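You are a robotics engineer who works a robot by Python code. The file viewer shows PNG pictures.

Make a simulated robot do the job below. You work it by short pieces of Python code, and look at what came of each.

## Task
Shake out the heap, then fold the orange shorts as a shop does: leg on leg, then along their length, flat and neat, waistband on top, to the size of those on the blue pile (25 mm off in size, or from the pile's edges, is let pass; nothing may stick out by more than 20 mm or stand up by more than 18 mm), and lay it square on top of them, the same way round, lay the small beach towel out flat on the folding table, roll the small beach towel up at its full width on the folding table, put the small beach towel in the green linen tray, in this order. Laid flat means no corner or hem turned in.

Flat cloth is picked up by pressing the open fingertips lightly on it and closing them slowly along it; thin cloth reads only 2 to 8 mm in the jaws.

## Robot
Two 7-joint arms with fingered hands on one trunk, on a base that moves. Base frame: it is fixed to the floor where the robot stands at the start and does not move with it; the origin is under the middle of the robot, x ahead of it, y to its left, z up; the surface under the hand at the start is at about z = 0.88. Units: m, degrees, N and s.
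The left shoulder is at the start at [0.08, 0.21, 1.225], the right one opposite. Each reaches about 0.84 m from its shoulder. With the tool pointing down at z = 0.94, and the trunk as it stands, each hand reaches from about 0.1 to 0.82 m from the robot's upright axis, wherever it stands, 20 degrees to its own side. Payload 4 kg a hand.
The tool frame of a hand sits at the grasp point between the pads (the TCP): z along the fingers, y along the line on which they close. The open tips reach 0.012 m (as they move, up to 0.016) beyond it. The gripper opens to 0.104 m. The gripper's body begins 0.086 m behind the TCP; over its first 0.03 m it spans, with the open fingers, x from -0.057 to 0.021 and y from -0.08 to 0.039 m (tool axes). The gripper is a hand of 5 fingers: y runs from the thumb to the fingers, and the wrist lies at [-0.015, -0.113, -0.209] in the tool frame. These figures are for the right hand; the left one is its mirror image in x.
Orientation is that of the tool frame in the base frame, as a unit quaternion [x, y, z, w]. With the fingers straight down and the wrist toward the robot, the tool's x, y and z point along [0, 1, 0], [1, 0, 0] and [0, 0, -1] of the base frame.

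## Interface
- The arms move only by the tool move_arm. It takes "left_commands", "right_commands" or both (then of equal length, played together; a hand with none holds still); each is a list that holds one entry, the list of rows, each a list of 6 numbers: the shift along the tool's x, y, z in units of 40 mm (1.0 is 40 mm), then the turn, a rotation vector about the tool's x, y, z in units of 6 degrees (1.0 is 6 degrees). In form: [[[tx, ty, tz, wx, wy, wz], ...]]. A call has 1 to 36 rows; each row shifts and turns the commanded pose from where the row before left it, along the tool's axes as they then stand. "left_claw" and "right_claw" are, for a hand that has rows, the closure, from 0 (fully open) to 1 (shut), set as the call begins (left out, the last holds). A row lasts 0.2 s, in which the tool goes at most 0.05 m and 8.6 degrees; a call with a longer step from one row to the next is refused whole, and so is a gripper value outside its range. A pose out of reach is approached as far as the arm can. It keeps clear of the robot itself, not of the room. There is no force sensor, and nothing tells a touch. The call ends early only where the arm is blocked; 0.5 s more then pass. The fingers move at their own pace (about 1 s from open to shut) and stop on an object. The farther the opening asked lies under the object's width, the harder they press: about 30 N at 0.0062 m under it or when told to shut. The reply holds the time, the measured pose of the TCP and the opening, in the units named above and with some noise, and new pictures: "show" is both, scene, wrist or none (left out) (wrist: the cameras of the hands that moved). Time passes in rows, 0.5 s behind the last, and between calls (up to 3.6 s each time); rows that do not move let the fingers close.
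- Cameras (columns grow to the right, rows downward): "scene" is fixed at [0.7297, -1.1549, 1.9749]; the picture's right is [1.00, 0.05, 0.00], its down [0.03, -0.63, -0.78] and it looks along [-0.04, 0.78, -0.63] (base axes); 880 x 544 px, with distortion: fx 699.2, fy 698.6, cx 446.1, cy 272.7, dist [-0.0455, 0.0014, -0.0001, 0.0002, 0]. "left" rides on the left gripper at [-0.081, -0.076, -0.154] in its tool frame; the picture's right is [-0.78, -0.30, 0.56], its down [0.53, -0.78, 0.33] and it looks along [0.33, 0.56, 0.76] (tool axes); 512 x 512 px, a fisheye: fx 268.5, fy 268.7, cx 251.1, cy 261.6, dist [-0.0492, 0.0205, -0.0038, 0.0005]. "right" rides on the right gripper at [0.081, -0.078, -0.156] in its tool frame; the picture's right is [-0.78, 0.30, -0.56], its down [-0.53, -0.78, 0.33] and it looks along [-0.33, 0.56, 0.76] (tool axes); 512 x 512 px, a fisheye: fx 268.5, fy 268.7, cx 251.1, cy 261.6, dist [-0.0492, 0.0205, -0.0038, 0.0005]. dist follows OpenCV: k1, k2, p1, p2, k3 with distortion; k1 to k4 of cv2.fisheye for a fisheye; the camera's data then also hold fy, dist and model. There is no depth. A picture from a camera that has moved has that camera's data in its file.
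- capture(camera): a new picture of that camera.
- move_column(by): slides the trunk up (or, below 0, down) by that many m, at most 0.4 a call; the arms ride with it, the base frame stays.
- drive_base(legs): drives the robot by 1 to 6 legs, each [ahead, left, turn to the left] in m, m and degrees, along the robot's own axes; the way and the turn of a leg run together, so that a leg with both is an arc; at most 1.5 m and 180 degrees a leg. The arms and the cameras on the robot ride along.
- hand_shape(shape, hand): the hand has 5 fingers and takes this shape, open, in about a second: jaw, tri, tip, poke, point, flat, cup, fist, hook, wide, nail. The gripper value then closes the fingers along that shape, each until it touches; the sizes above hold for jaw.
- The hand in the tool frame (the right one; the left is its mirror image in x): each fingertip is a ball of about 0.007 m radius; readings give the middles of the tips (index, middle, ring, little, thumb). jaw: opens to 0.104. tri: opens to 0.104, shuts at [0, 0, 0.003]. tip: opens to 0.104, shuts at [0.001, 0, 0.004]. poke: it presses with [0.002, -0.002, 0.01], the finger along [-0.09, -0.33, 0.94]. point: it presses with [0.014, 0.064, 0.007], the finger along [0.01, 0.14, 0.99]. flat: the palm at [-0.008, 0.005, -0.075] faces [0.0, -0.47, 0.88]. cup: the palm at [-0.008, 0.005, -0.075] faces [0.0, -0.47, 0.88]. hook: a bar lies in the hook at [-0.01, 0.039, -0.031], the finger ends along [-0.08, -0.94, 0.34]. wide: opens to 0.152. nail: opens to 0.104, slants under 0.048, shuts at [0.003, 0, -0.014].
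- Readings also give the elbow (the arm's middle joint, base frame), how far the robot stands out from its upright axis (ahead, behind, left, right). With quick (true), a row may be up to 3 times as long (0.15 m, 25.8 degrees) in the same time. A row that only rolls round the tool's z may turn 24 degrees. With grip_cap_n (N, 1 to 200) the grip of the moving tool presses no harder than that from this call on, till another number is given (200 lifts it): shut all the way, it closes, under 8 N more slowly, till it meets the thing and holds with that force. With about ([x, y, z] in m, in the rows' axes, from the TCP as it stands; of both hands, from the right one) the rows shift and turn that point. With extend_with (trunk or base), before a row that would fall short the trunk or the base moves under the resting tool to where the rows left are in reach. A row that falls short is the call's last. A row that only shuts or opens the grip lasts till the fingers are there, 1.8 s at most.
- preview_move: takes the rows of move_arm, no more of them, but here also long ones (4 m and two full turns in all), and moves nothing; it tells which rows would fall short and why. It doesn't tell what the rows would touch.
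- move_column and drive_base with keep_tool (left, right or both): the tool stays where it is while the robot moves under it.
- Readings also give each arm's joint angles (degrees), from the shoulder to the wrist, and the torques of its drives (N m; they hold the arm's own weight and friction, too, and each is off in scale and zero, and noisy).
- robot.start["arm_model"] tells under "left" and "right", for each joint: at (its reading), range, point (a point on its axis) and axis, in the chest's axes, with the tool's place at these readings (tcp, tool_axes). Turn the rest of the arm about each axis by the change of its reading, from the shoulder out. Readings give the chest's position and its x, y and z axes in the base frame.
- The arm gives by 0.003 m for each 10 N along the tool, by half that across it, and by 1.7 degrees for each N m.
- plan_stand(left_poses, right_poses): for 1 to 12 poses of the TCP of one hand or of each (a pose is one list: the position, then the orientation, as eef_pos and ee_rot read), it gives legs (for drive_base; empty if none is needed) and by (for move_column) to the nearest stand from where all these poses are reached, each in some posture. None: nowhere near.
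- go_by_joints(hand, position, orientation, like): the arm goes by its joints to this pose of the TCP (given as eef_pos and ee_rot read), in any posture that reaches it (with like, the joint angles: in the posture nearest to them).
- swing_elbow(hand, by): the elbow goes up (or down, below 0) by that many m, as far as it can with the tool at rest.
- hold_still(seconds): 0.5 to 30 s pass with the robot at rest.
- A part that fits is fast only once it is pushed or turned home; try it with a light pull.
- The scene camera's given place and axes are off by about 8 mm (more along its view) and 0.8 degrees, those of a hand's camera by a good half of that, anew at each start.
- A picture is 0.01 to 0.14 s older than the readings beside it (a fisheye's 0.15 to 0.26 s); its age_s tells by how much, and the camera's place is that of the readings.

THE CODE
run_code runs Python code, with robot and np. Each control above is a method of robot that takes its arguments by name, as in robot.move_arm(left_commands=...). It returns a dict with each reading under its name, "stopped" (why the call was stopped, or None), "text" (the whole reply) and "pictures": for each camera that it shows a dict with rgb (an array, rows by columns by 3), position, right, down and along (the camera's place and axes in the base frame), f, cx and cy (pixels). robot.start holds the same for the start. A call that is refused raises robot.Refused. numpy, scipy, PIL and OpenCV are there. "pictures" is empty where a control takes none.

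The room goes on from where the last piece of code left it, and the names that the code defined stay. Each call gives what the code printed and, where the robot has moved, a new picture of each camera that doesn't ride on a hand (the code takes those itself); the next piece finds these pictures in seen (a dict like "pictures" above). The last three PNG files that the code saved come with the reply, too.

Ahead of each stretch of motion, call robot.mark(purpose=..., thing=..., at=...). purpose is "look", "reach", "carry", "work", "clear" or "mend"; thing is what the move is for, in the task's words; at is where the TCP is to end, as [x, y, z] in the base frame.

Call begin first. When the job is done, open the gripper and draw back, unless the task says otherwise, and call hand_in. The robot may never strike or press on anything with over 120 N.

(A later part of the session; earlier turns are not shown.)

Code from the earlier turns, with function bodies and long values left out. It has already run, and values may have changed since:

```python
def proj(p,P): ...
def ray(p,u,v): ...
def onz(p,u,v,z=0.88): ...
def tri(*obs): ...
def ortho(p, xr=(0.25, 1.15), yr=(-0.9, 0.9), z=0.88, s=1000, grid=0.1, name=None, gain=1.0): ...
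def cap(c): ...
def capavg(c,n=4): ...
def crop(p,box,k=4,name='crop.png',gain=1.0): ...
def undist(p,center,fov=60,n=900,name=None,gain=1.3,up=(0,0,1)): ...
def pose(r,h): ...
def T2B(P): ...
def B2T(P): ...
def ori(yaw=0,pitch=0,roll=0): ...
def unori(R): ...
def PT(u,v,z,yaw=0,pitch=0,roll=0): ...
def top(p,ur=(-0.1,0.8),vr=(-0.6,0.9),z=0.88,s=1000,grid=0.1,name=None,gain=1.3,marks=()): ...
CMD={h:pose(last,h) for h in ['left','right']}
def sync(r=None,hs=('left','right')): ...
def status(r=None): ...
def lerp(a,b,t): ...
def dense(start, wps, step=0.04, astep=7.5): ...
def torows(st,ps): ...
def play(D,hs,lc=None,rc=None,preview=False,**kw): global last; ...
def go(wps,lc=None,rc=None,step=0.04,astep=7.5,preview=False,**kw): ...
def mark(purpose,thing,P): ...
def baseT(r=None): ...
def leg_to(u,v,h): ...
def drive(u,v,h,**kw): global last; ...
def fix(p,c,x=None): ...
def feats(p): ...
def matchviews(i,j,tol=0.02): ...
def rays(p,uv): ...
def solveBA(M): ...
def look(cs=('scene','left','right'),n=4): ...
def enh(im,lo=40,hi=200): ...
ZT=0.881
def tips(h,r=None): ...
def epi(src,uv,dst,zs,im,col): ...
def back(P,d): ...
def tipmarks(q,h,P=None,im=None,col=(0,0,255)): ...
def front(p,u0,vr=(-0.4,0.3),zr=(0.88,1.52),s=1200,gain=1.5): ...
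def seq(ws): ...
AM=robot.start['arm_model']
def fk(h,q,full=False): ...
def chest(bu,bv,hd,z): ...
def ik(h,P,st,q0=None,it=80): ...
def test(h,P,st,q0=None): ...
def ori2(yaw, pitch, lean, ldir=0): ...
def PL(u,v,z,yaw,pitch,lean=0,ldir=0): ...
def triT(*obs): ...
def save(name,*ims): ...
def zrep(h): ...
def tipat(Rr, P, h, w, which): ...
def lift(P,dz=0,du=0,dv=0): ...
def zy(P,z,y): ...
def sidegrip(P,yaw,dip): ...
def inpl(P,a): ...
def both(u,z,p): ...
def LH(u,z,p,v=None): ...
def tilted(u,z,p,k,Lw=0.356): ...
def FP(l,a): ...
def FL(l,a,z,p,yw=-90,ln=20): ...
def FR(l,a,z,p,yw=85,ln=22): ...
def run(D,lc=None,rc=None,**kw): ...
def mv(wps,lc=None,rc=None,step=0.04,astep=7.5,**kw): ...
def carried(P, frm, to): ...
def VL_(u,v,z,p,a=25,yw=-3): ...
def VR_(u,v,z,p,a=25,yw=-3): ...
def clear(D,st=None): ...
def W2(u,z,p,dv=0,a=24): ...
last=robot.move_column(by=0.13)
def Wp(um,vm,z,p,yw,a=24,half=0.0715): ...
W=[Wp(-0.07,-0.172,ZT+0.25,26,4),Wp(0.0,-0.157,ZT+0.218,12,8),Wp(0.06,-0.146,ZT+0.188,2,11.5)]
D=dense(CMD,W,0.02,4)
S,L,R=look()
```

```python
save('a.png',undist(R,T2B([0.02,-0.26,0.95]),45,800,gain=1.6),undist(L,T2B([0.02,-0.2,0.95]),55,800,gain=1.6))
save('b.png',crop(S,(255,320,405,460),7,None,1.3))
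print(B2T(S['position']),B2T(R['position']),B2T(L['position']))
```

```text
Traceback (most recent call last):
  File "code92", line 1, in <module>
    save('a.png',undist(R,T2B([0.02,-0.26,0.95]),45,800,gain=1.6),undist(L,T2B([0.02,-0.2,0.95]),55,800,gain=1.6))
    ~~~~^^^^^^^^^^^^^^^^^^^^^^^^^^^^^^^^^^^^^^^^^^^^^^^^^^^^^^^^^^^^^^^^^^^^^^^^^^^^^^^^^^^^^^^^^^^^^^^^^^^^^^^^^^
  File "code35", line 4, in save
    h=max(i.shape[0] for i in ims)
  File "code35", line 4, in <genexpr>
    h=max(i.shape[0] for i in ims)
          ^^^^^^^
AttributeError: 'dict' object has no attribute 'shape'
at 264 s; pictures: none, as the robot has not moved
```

```python
def U(p,c,fov=50,n=800,gain=1.6,**k):
    r=undist(p,T2B(c),fov,n,gain=gain,**k);return r['rgb'] if isinstance(r,dict) else r
save('a.png',U(R,[0.02,-0.26,0.95],45),U(L,[0.02,-0.2,0.95],55))
save('b.png',crop(S,(255,320,405,460),7,None,1.3))
print(B2T(S['position']),B2T(R['position']),B2T(L['position']))
```

```text
[ 0.51344794 -1.07106025  1.98458662] [-0.01085653 -0.22666033  1.24821118] [-0.04065109 -0.10475553  1.24828989]
at 264 s; pictures: a.png, b.png
```

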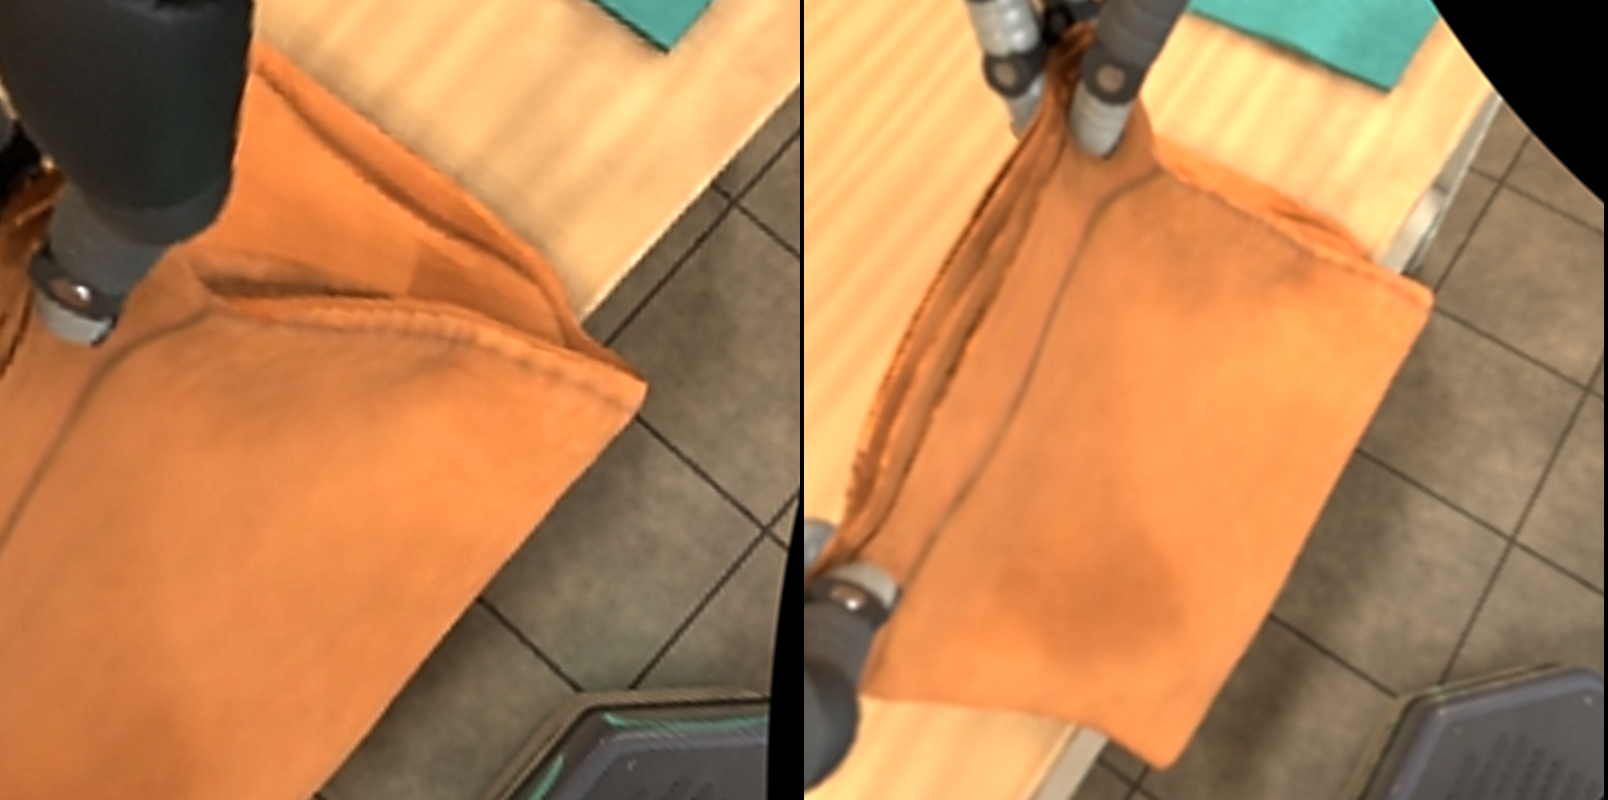

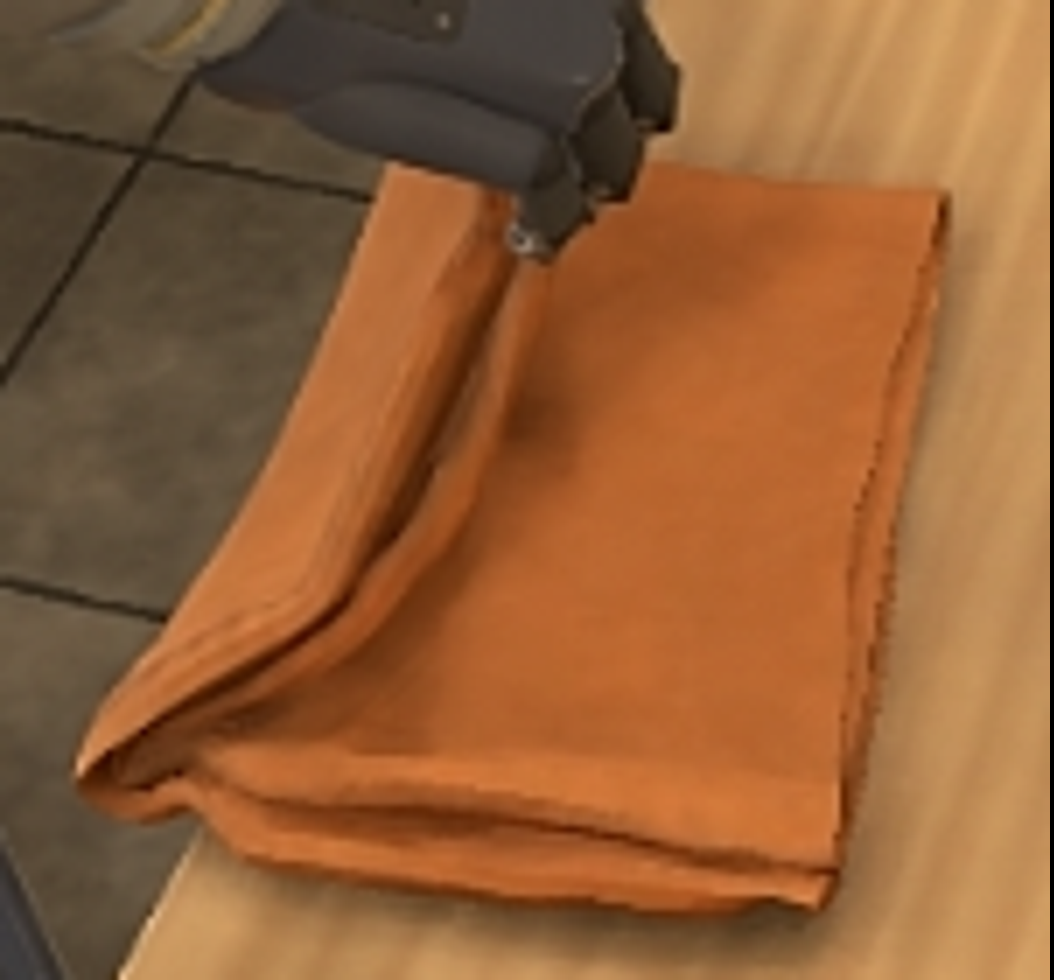

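```python
qR=undist(R,T2B([0.02,-0.26,0.95]),45,800);qL=undist(L,T2B([0.02,-0.2,0.95]),55,800)
print(tri((qR,643,395),(qL,627,305),(S,266.1,430.7)))
print(tri((qL,361,768),(R,93,371)))
for bu,cz in [(-0.40,1.433),(-0.36,1.433),(-0.34,1.433),(-0.40,1.36),(-0.38,1.36)]:
    print('---',bu,cz)
    st=(bu,-0.125,0,cz)
    for i,h in enumerate(['left','right']):
        q=last[h+'_joint angles']
        for P in [Wp(0.06,-0.146,ZT+0.188,2,11.5),Wp(0.11,-0.135,1.03,0,9),Wp(0.205,-0.1165,0.90,-22,11.5)]:
            qq,e,pts=ik(h,P[i],st,q);q=qq
        test(h,P[i],st,q)
```

```text
(array([ 0.34194229, -0.3148982 ,  0.88646439]), [np.float64(0.0005374668148707468), np.float64(0.0005688938638888346), np.float64(0.00020718225176894392)])
(array([ 0.39091428, -0.05761941,  0.86496468]), [np.float64(0.0025657637254206805), np.float64(0.0025649089076334327)])
--- -0.4 1.433
left [ 0.191 -0.046  0.9  ] err 0.0 q [9, 40, -41, 37, 39, -48, 32] elbow [-0.15  0.13  1.19] wrist [0.13 0.04 1.11]
right [ 0.219 -0.187  0.9  ] err 11.9 q [-4, 57, -28, 3, 56, -46, -11] elbow [-0.08 -0.33  1.26] wrist [ 0.18 -0.29  1.12]
--- -0.36 1.433
left [ 0.191 -0.046  0.9  ] err 0.0 q [16, 31, -43, 51, 32, -52, 36] elbow [-0.15  0.14  1.17] wrist [0.13 0.04 1.11]
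right [ 0.219 -0.187  0.9  ] err 0.0 q [2, 47, -34, 23, 51, -52, -1] elbow [-0.08 -0.35  1.22] wrist [ 0.2  -0.29  1.11]
--- -0.34 1.433
left [ 0.191 -0.046  0.9  ] err 0.0 q [19, 27, -44, 57, 29, -54, 37] elbow [-0.15  0.14  1.16] wrist [0.13 0.04 1.11]
right [ 0.219 -0.187  0.9  ] err 0.0 q [7, 41, -37, 33, 48, -54, 4] elbow [-0.08 -0.37  1.2 ] wrist [ 0.2  -0.29  1.11]
--- -0.4 1.36
left [ 0.191 -0.046  0.9  ] err 0.0 q [13, 39, -38, 53, 33, -62, 37] elbow [-0.15  0.14  1.12] wrist [0.13 0.04 1.11]
right [ 0.219 -0.187  0.9  ] err 0.0 q [2, 54, -30, 23, 47, -60, 2] elbow [-0.09 -0.35  1.17] wrist [ 0.2  -0.29  1.11]
--- -0.38 1.36
left [ 0.191 -0.046  0.9  ] err 0.0 q [15, 35, -39, 59, 31, -64, 39] elbow [-0.15  0.14  1.11] wrist [0.13 0.04 1.11]
right [ 0.219 -0.187  0.9  ] err 0.0 q [5, 49, -32, 34, 45, -63, 6] elbow [-0.09 -0.36  1.15] wrist [ 0.2  -0.29  1.11]
at 264 s; pictures: none, as the robot has not moved
```

```python
print(B2T(np.array([0.34194229,-0.3148982,0.88646439])),B2T(np.array([0.39091428,-0.05761941,0.86496468])))
mark('work','orange shorts: fold waistband over the legs',CMD['right'])
drive(-0.35,-0.138,0.3,keep_tool='both')
status()
S,L,R=look()
save('a.png',top(S,(-0.2,0.4),(-0.5,0.2),0.885,1200,0.05),crop(S,(200,220,460,480),3,None))
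```

```text
[-0.03964851 -0.33055308  0.88646439] [-0.04569493 -0.06872476  0.86496468]
left T [ 0.0446 -0.076   1.0682] ypr [ 12.    1.8 -23.7] err mm [0. 0. 0.] ang 0.0 w 0.0001 J [27, -19, -40, 120, -6, -60, 26] elb [-0.38  0.03  1.16]
right T [ 0.0756 -0.2181  1.07  ] ypr [11.3  1.8 24. ] err mm [0. 0. 0.] ang 0.0 w 0.0 J [28, -2, -29, 111, 26, -73, -2] elb [-0.3  -0.34  1.14]
base T [-0.349 -0.14 ] 0.1 chest z 1.4356 t 268.6 stopped None
at 269 s; pictures: scene, a.png
```

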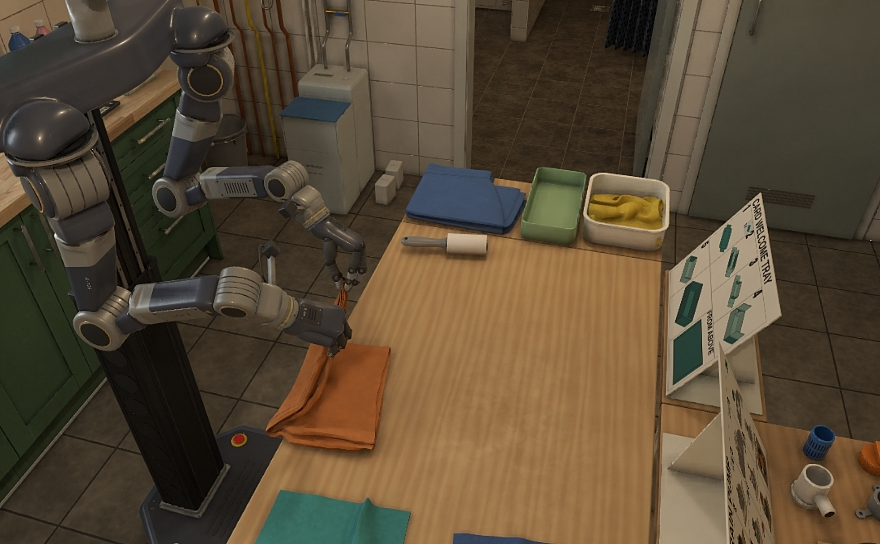

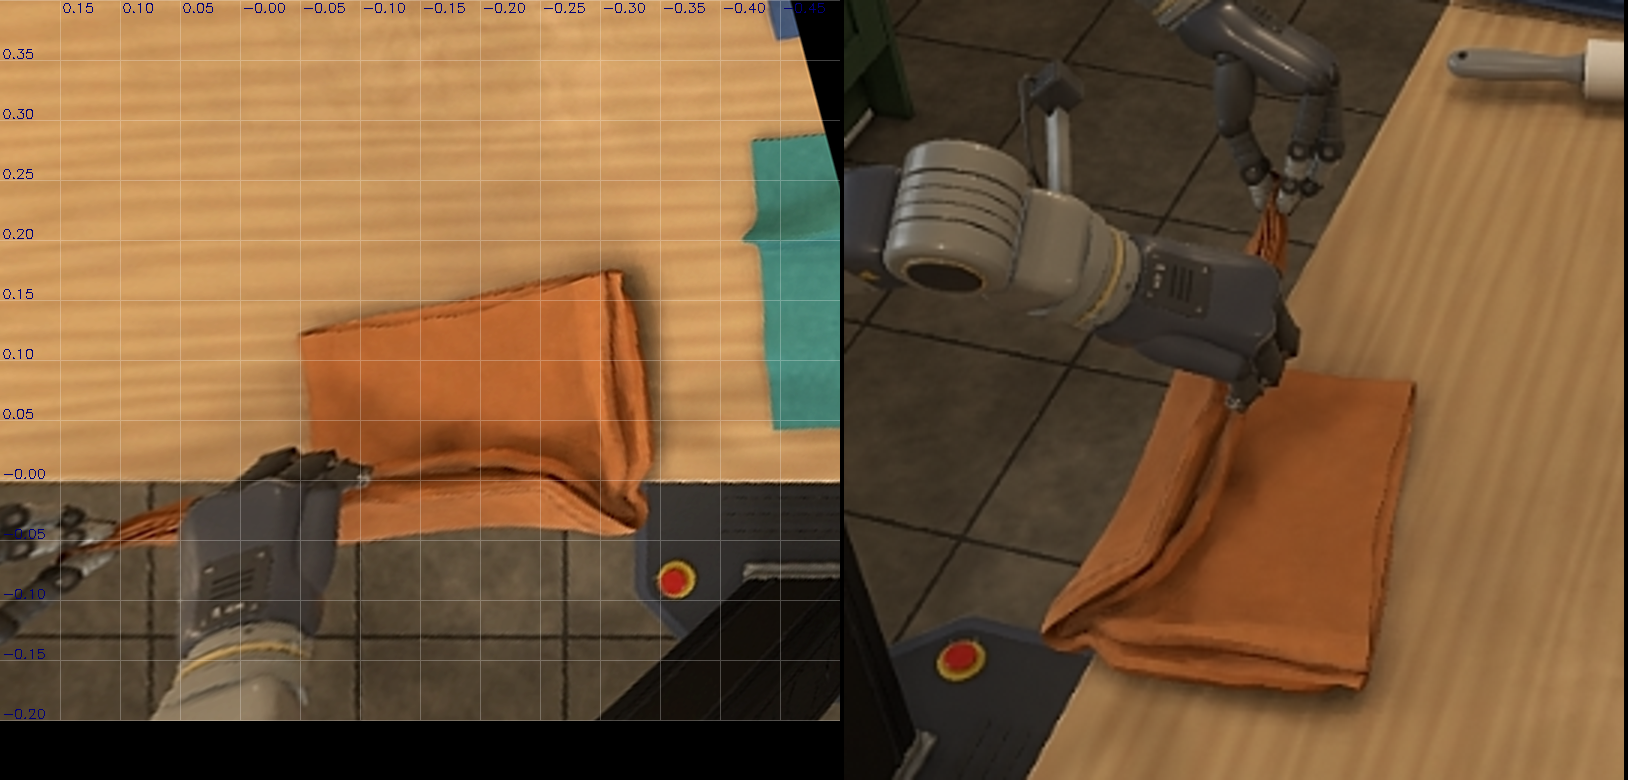

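```python
W=[Wp(0.112,-0.1355,ZT+0.152,-7,11.5),Wp(0.152,-0.127,ZT+0.108,-15,11.5),Wp(0.186,-0.1205,ZT+0.06,-22,11.5)]
D=dense(CMD,W,0.02,4)
mark('work','orange shorts: fold waistband over the legs',W[-1][1])
run(D)
status()
S,L,R=look()
save('a.png',top(S,(-0.2,0.4),(-0.5,0.2),0.89,1200,0.05),crop(S,(200,260,460,500),3,None))
save('b.png',top(L,(-0.12,0.32),(-0.42,0.1),0.89,1500,0.05),top(R,(-0.12,0.32),(-0.42,0.1),0.89,1500,0.05))
```

```text
left T [ 0.1721 -0.0508  0.942 ] ypr [ 11.6 -21.8 -24. ] err mm [ 0.3 -0.3  1. ] ang 0.2 w 0.0001 J [21, 24, -40, 67, 26, -63, 36] elb [-0.17  0.12  1.16]
right T [ 0.1985 -0.1901  0.9405] ypr [ 11.7 -22.1  24.2] err mm [-1.8  0.4 -0.5] ang 0.3 w 0.0 J [7, 37, -31, 47, 38, -64, 10] elb [-0.11 -0.38  1.19]
base T [-0.349 -0.14 ] 0.1 chest z 1.4351 t 271.3 stopped None
at 271 s; pictures: scene, a.png, b.png
```

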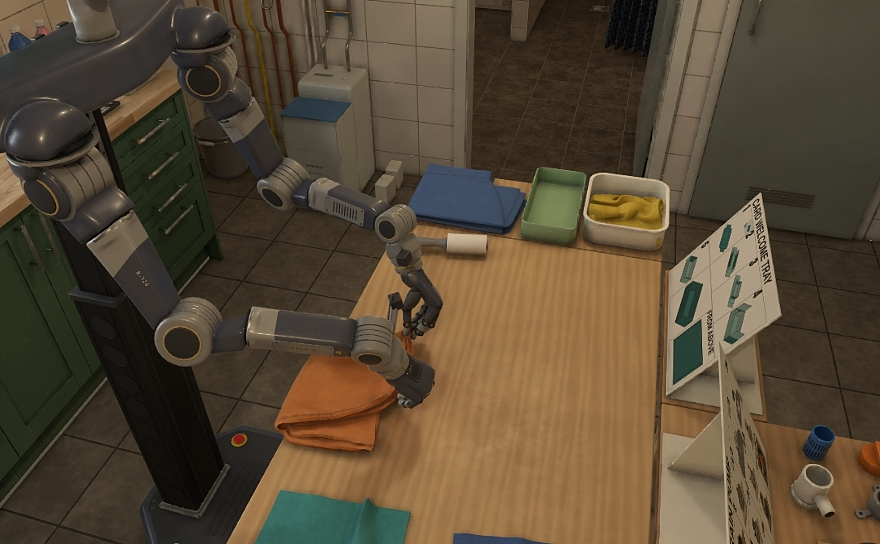

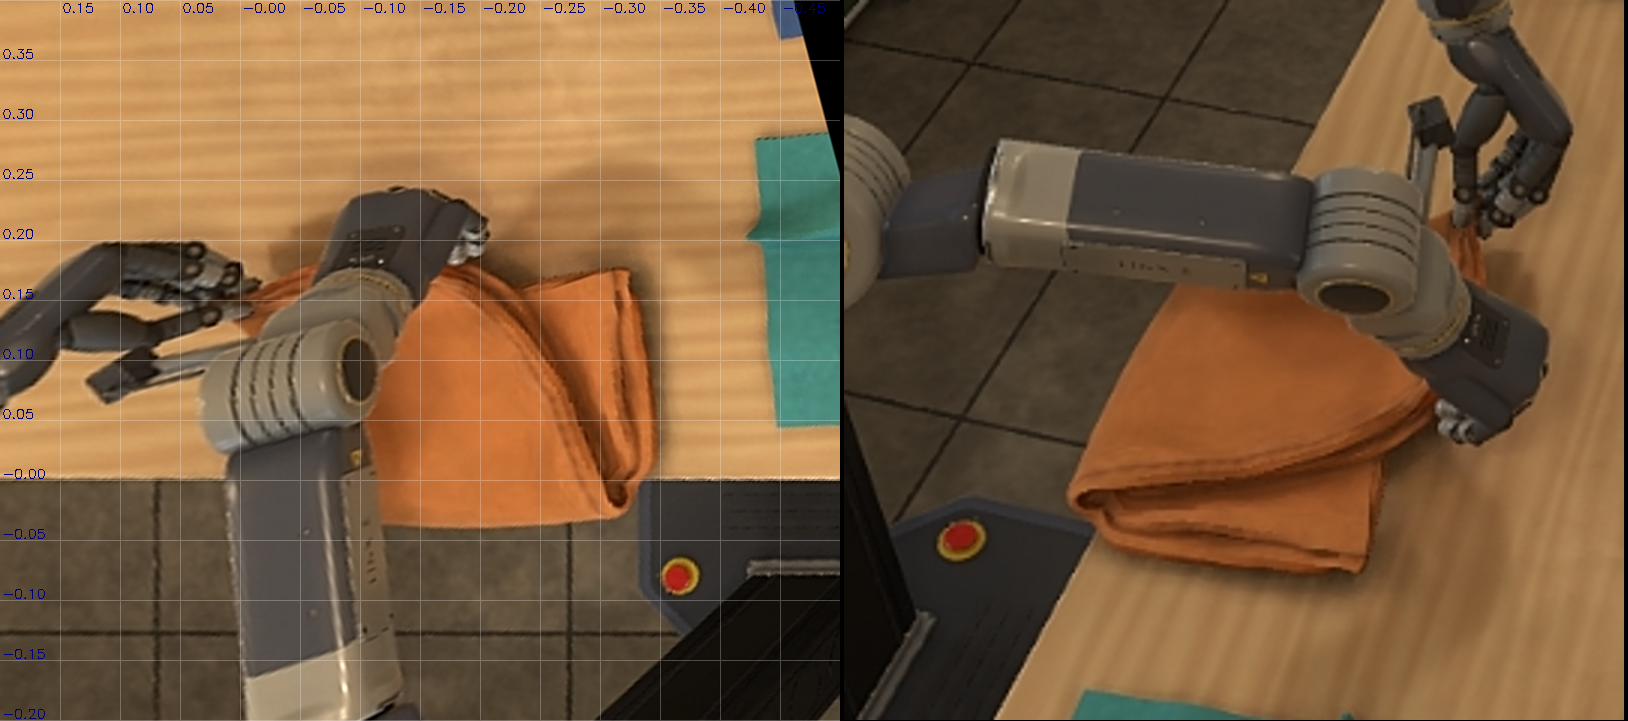

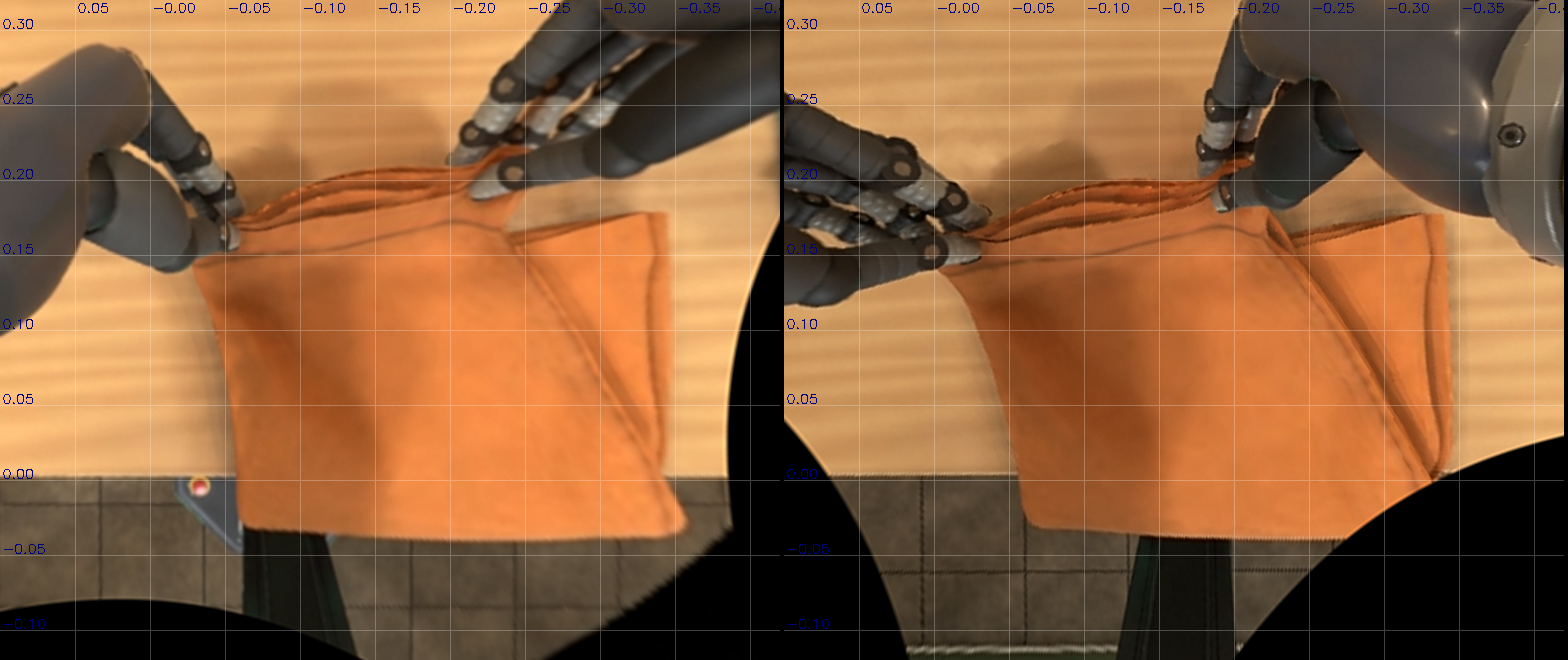

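```python
Wd=Wp(0.199,-0.118,0.909,-24,11.5)
mark('work','orange shorts: lay the waistband down',Wd[1])
mv([Wd],step=0.017)
mark('clear','orange shorts',lift(Wd[1],0.05,0.04,0.008))
W1=[tuple(lift(P,0.002,0.002,0.0004) for P in Wd),tuple(lift(P,0.003,0.008,0.0016) for P in Wd),tuple(lift(P,0.004,0.02,0.004) for P in Wd),tuple(lift(P,0.008,0.034,0.007) for P in Wd),tuple(lift(P,0.022,0.042,0.008) for P in Wd),tuple(lift(P,0.05,0.04,0.008) for P in Wd)]
run(seq(W1),0.72,0.72)
status()
S,L,R=look()
save('a.png',top(S,(-0.2,0.4),(-0.5,0.2),0.89,1200,0.05),crop(S,(200,260,460,500),3,None))
save('b.png',top(L,(-0.12,0.32),(-0.42,0.1),0.893,1500,0.05),top(R,(-0.12,0.32),(-0.42,0.1),0.893,1500,0.05))
```

```text
left T [ 0.2236 -0.038   0.9607] ypr [ 11.4 -23.7 -24. ] err mm [-1.1  2.   1.7] ang 0.3 w 0.029 J [17, 36, -39, 55, 34, -64, 35] elb [-0.12  0.13  1.18]
right T [ 0.2523 -0.1795  0.9589] ypr [ 11.6 -23.8  24.1] err mm [-0.9  0.6 -0.1] ang 0.2 w 0.0316 J [-1, 52, -27, 25, 44, -61, 5] elb [-0.05 -0.35  1.24]
base T [-0.349 -0.14 ] 0.1 chest z 1.4332 t 274.9 stopped None
at 275 s; pictures: scene, a.png, b.png
```

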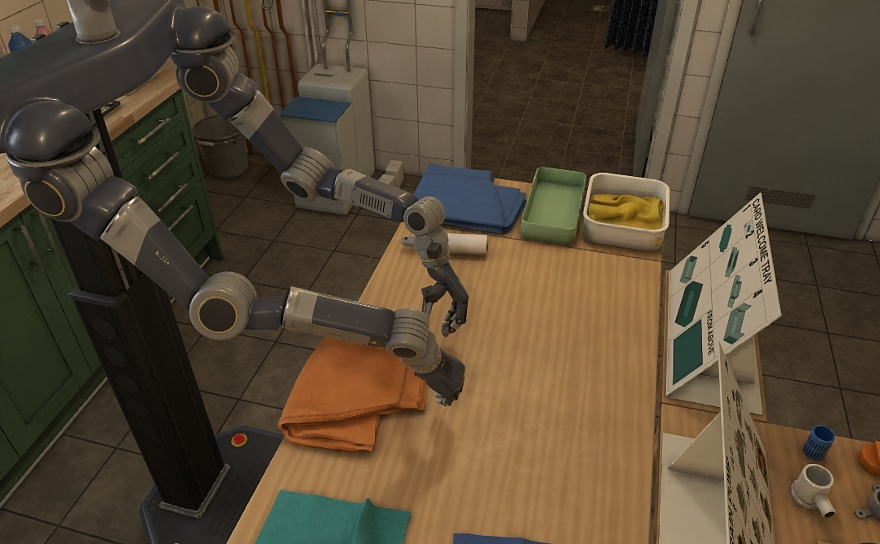

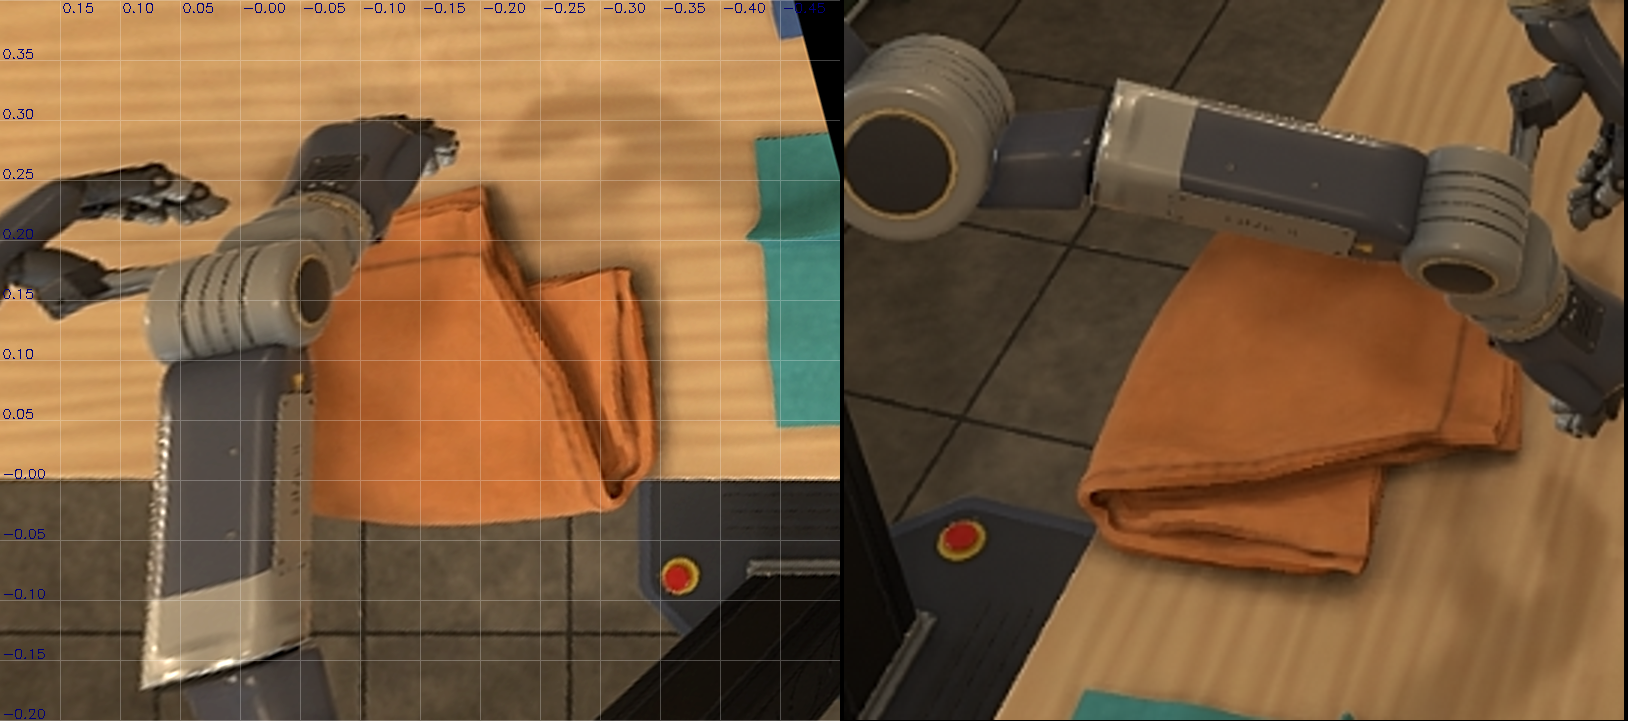

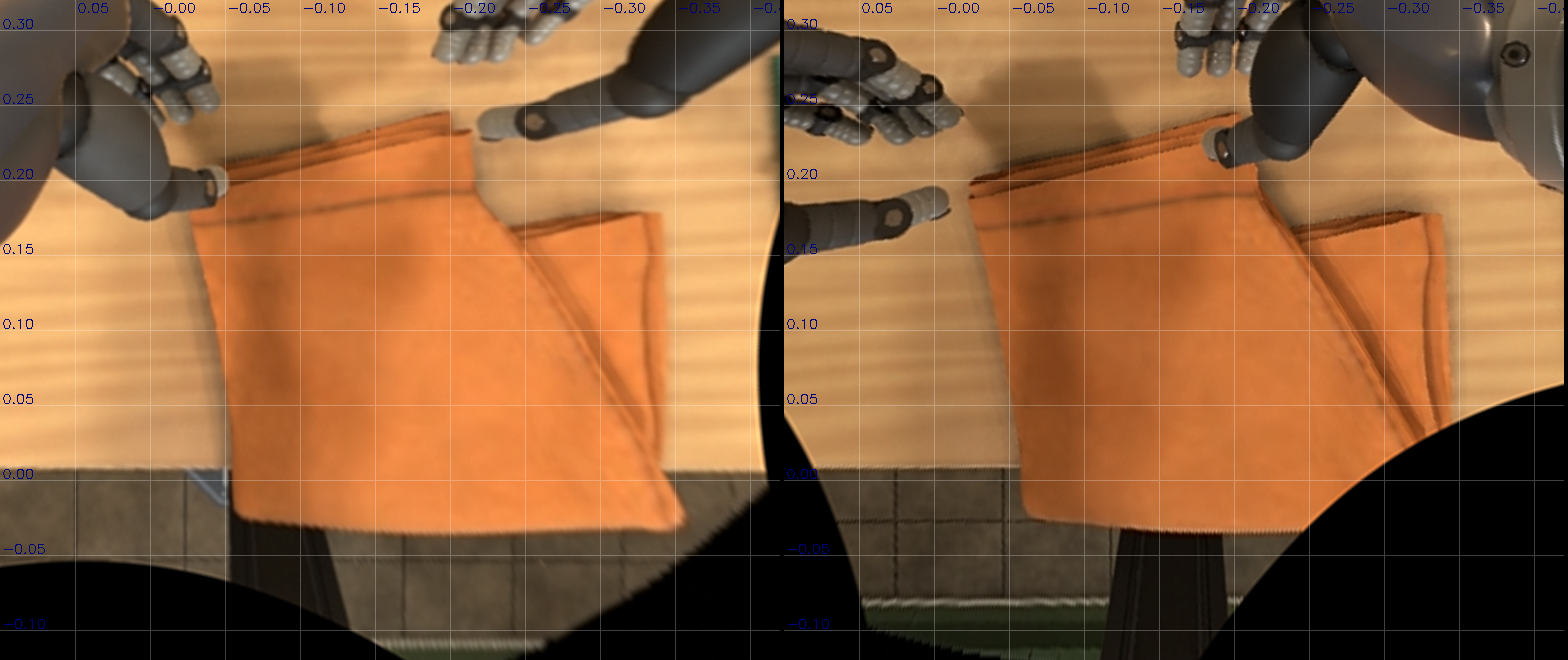

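```python
Pa=PT(0.076,-0.087,0.892,11.5,0)
Pb=PT(0.119,-0.092,0.892,0,0)
Rw=VR_(0.10,-0.33,1.0,10,12,0)
W=[(lerp(CMD['left'],lift(Pa,0.07),0.45),lerp(CMD['right'],Rw,0.6)),(lift(Pa,0.045),Rw),(lift(Pa,0.012),None,0.02),(Pa,None,0.006)]
D=dense(CMD,W,0.035,6);print(len(D['left']))
mark('reach','orange shorts',Pa)
run(D)
status();zrep('left')
S,L,R=look()
save('a.png',crop(S,(200,260,460,500),3,None),L['rgb'],R['rgb'])
```

```text
12
left T [ 0.0788 -0.0867  0.8981] ypr [11.8  0.2 -0.2] err mm [2.8 0.3 6.1] ang 0.4 w 0.0297 J [17, 2, -54, 80, -30, -58, 60] elb [-0.28  0.08  1.14]
right T [ 0.0982 -0.3286  0.9986] ypr [-0.   9.7 12.3] err mm [-1.8  1.4 -1.4] ang 0.5 w 0.0316 J [39, -11, -24, 103, 22, -52, -21] elb [-0.34 -0.31  1.14]
base T [-0.349 -0.14 ] 0.1 chest z 1.4337 t 278.5 stopped None
left cmd z 0.892 z 0.8981 tips z [0.8938 0.8935 0.8973 0.9105 0.8946] w 0.0297 tq [-0.03, 1.2, 0.61, 2.74, 0.04, 0.2, -0.28]
at 279 s; pictures: scene, a.png
```

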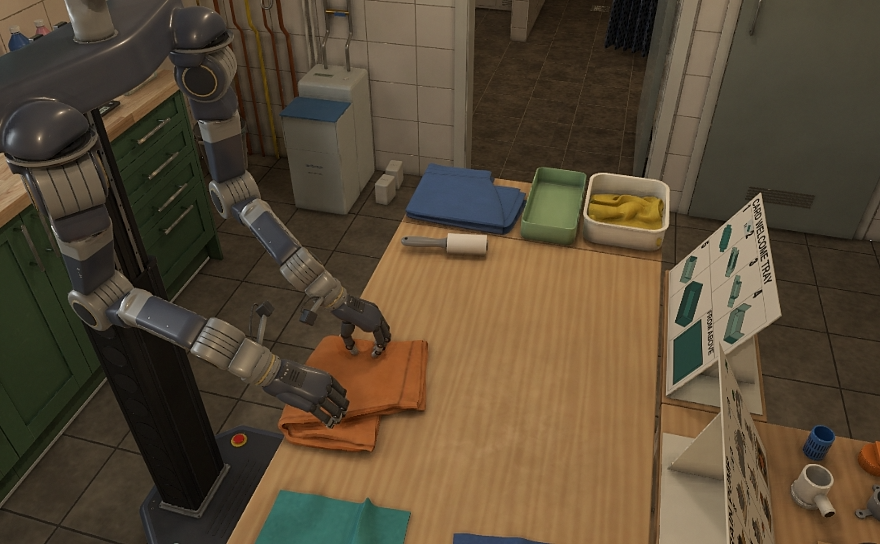

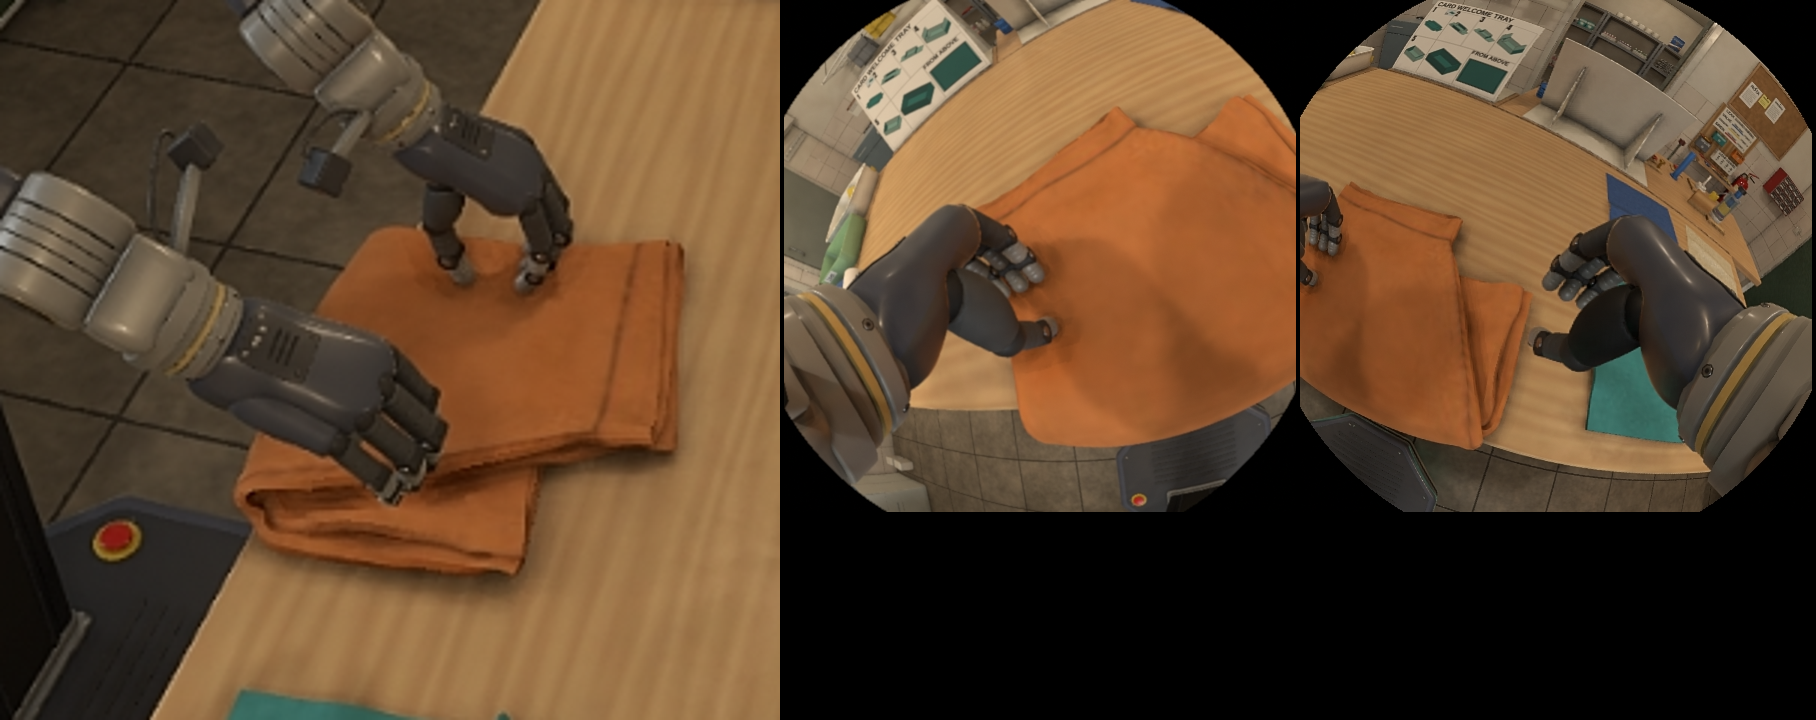

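```python
Pa2=PT(0.080,-0.087,0.8952,11.5,0)
Pb=PT(0.123,-0.092,0.8952,0,0)
mark('work','orange shorts: slide the packet square',Pb)
mv([(Pa2,None),(Pb,None,0.007)])
status();zrep('left')
S,L,R=look()
save('a.png',top(S,(-0.2,0.4),(-0.5,0.2),0.89,1200,0.05),crop(S,(200,260,460,500),3,None))
save('b.png',top(L,(-0.12,0.32),(-0.42,0.1),0.893,1500,0.05),top(R,(-0.12,0.32),(-0.42,0.1),0.893,1500,0.05))
```

```text
left T [ 0.1231 -0.0918  0.8975] ypr [-0.1  0.1 -0.1] err mm [0.1 0.2 2.3] ang 0.1 w 0.0301 J [19, 11, -58, 74, -17, -52, 47] elb [-0.23  0.1   1.14]
right T [ 0.0984 -0.3283  0.9989] ypr [-0.   9.7 12.3] err mm [-1.6  1.7 -1.1] ang 0.5 w 0.0316 J [39, -11, -24, 103, 22, -52, -21] elb [-0.34 -0.31  1.14]
base T [-0.349 -0.14 ] 0.1 chest z 1.4337 t 280.6 stopped None
left cmd z 0.8952 z 0.8975 tips z [0.8934 0.8929 0.8967 0.91   0.8949] w 0.0301 tq [0.29, 4.68, 1.56, 5.03, -0.5, 0.84, -0.16]
at 281 s; pictures: scene, a.png, b.png
```

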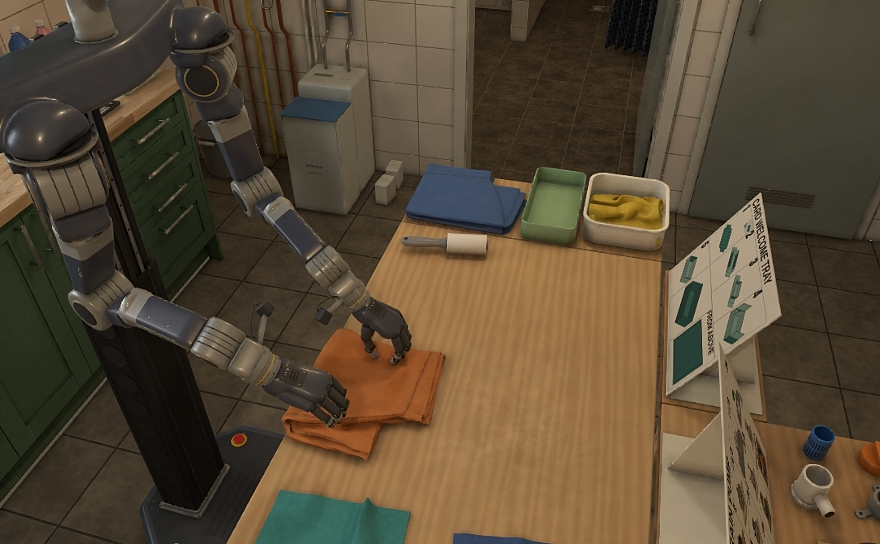

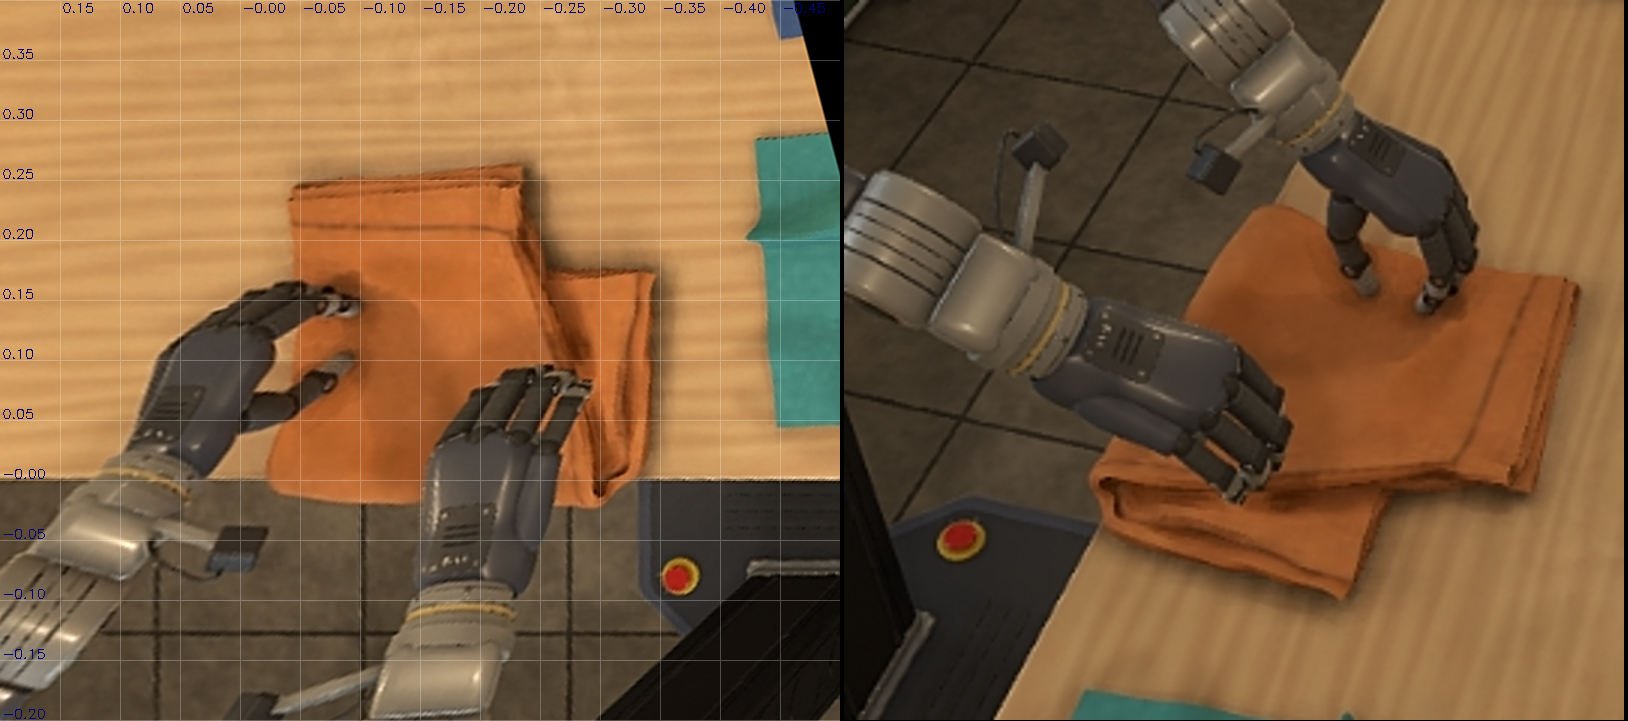

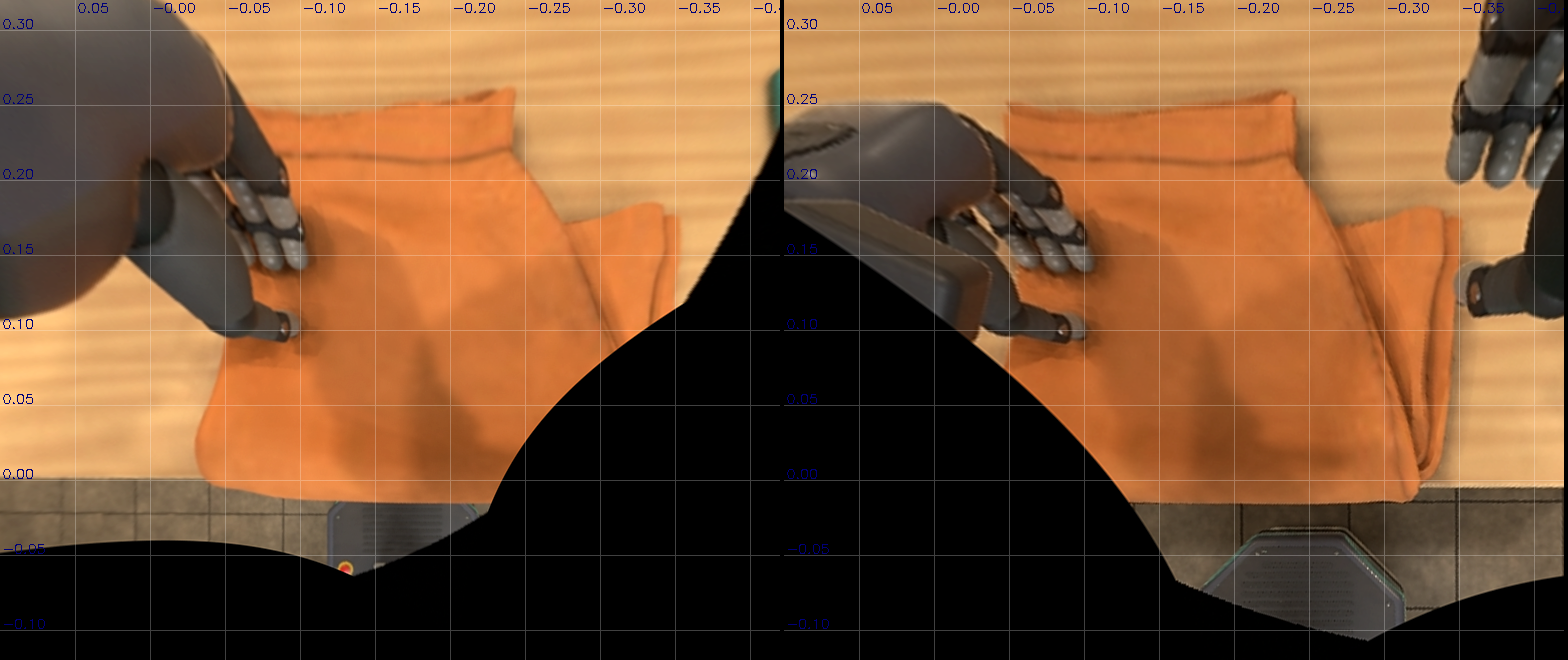

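```python
print(last['stands out'],{h:AM[h]['range'] for h in ['left']})
def pv(wps,step=0.1,astep=20):
    D=dense(CMD,wps,step,astep)
    a={h+'_commands':[torows(CMD[h],D[h][:36])] for h in D}
    print(robot.preview_move(**a)['text'][:600])
for p in (45,55):
    PLp=VL_(-0.012,-0.062,0.885,p,12,0);PRp=VR_(-0.012,-0.278,0.885,p,12,0)
    pv([(lift(CMD['left'],0.05),CMD['right']),(lift(PLp,0.06),lift(PRp,0.06)),(PLp,PRp)],0.04,7)
    for bu in (-0.35,-0.45,-0.53):
        for h,P in (('left',PLp),('right',PRp)):
            q=last[h+'_joint angles']
            for k in range(1,7): q,e,_=ik(h,lerp(CMD[h],P,k/6),(-0.35+(bu+0.35)*k/6,-0.14,0,1.434),q)
            print(p,bu,end=' ');test(h,P,(bu,-0.14,0,1.434),q)
```

```text
[0.534, 0.27, 0.312, 0.301] {'left': [[-107.0, 107.0], [-66.0, 124.0], [-147.0, 147.0], [2.0, 147.0], [-164.0, 164.0], [-115.0, 115.0], [-172.0, 172.0]]}
every row is in reach
left fingertips at the last pose, as now bent (base frame): [[0.442, -0.068, 0.9], [0.448, -0.052, 0.897], [0.451, -0.036, 0.897], [0.45, -0.017, 0.905], [0.413, -0.055, 0.868]]
right fingertips at the last pose, as now bent (base frame): [[0.398, -0.266, 0.898], [0.396, -0.282, 0.897], [0.393, -0.298, 0.896], [0.385, -0.314, 0.904], [0.366, -0.265, 0.867]]
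45 -0.35 left [-0.012 -0.062  0.885] err 0.0 q [44, -33, -17, 62, -48, 54, 23] elbow [-0.41 -0.05  1.19] wrist [-0.24 -0.    0.95]
45 -0.35 right [-0.012 -0.278  0.885] err 0.0 q [42, -30, -7, 64, 125, -58, -146] elbow [-0.4  -0.24  1.18] wrist [-0.24 -0.34  0.95]
45 -0.45 left [-0.012 -0.062  0.885] err 0.0 q [68, -25, -39, 56, -55, 47, 27] elbow [-0.44 -0.06  1.17] wrist [-0.24 -0.    0.95]
45 -0.45 right [-0.012 -0.278  0.885] err 0.0 q [48, -17, -26, 58, 133, -45, -148] elbow [-0.45 -0.28  1.15] wrist [-0.24 -0.34  0.95]
45 -0.53 left [-0.012 -0.062  0.885] err 0.2 q [39, 4, -66, 46, -151, -37, 171] elbow [-0.45  0.09  1.13] wrist [-0.24 -0.    0.95]
45 -0.53 right [-0.012 -0.278  0.885] err 0.2 q [76, -2, -76, 48, 163, -36, -161] elbow [-0.48 -0.34  1.13] wrist [-0.24 -0.34  0.95]
every row is in reach
left fingertips at the last pose, as now bent (base frame): [[0.439, -0.067, 0.902], [0.446, -0.051, 0.9], [0.449, -0.035, 0.9], [0.447, -0.016, 0.907], [0.416, -0.056, 0.866]]
right fingertips at the last pose, as now bent (base frame): [[0.395, -0.265, 0.901], [0.394, -0.282, 0.9], [0.391, -0.298, 0.899], [0.381, -0.314, 0.906], [0.369, -0.266, 0.865]]
55 -0.35 left [-0.012 -0.062  0.885] err 0.0 q [53, -28, -17, 48, -50, 72, 18] elbow [-0.37 -0.05  1.18] wrist [-0.25 -0.    0.91]
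55 -0.35 right [-0.012 -0.278  0.885] err 0.0 q [44, -24, -7, 50, 130, -73, -155] elbow [-0.38 -0.26  1.17] wrist [-0.25 -0.34  0.91]
55 -0.45 left [-0.012 -0.062  0.885] err 0.0 q [81, -21, -44, 42, -54, 65, 18] elbow [-0.41 -0.05  1.16] wrist [-0.25 -0.    0.91]
55 -0.45 right [-0.012 -0.278  0.885] err 0.1 q [53, -12, -32, 44, 144, -61, -159] elbow [-0.43 -0.29  1.14] wrist [-0.25 -0.34  0.91]
55 -0.53 left [-0.012 -0.062  0.885] err 0.2 q [18, 13, -69, 29, -131, -60, 171] elbow [-0.4   0.11  1.14] wrist [-0.25 -0.    0.91]
55 -0.53 right [-0.012 -0.278  0.885] err 12.0 q [106, -8, -90, 39, 148, -53, -161] elbow [-0.46 -0.3   1.14] wrist [-0.25 -0.33  0.92]
at 281 s; pictures: scene
```

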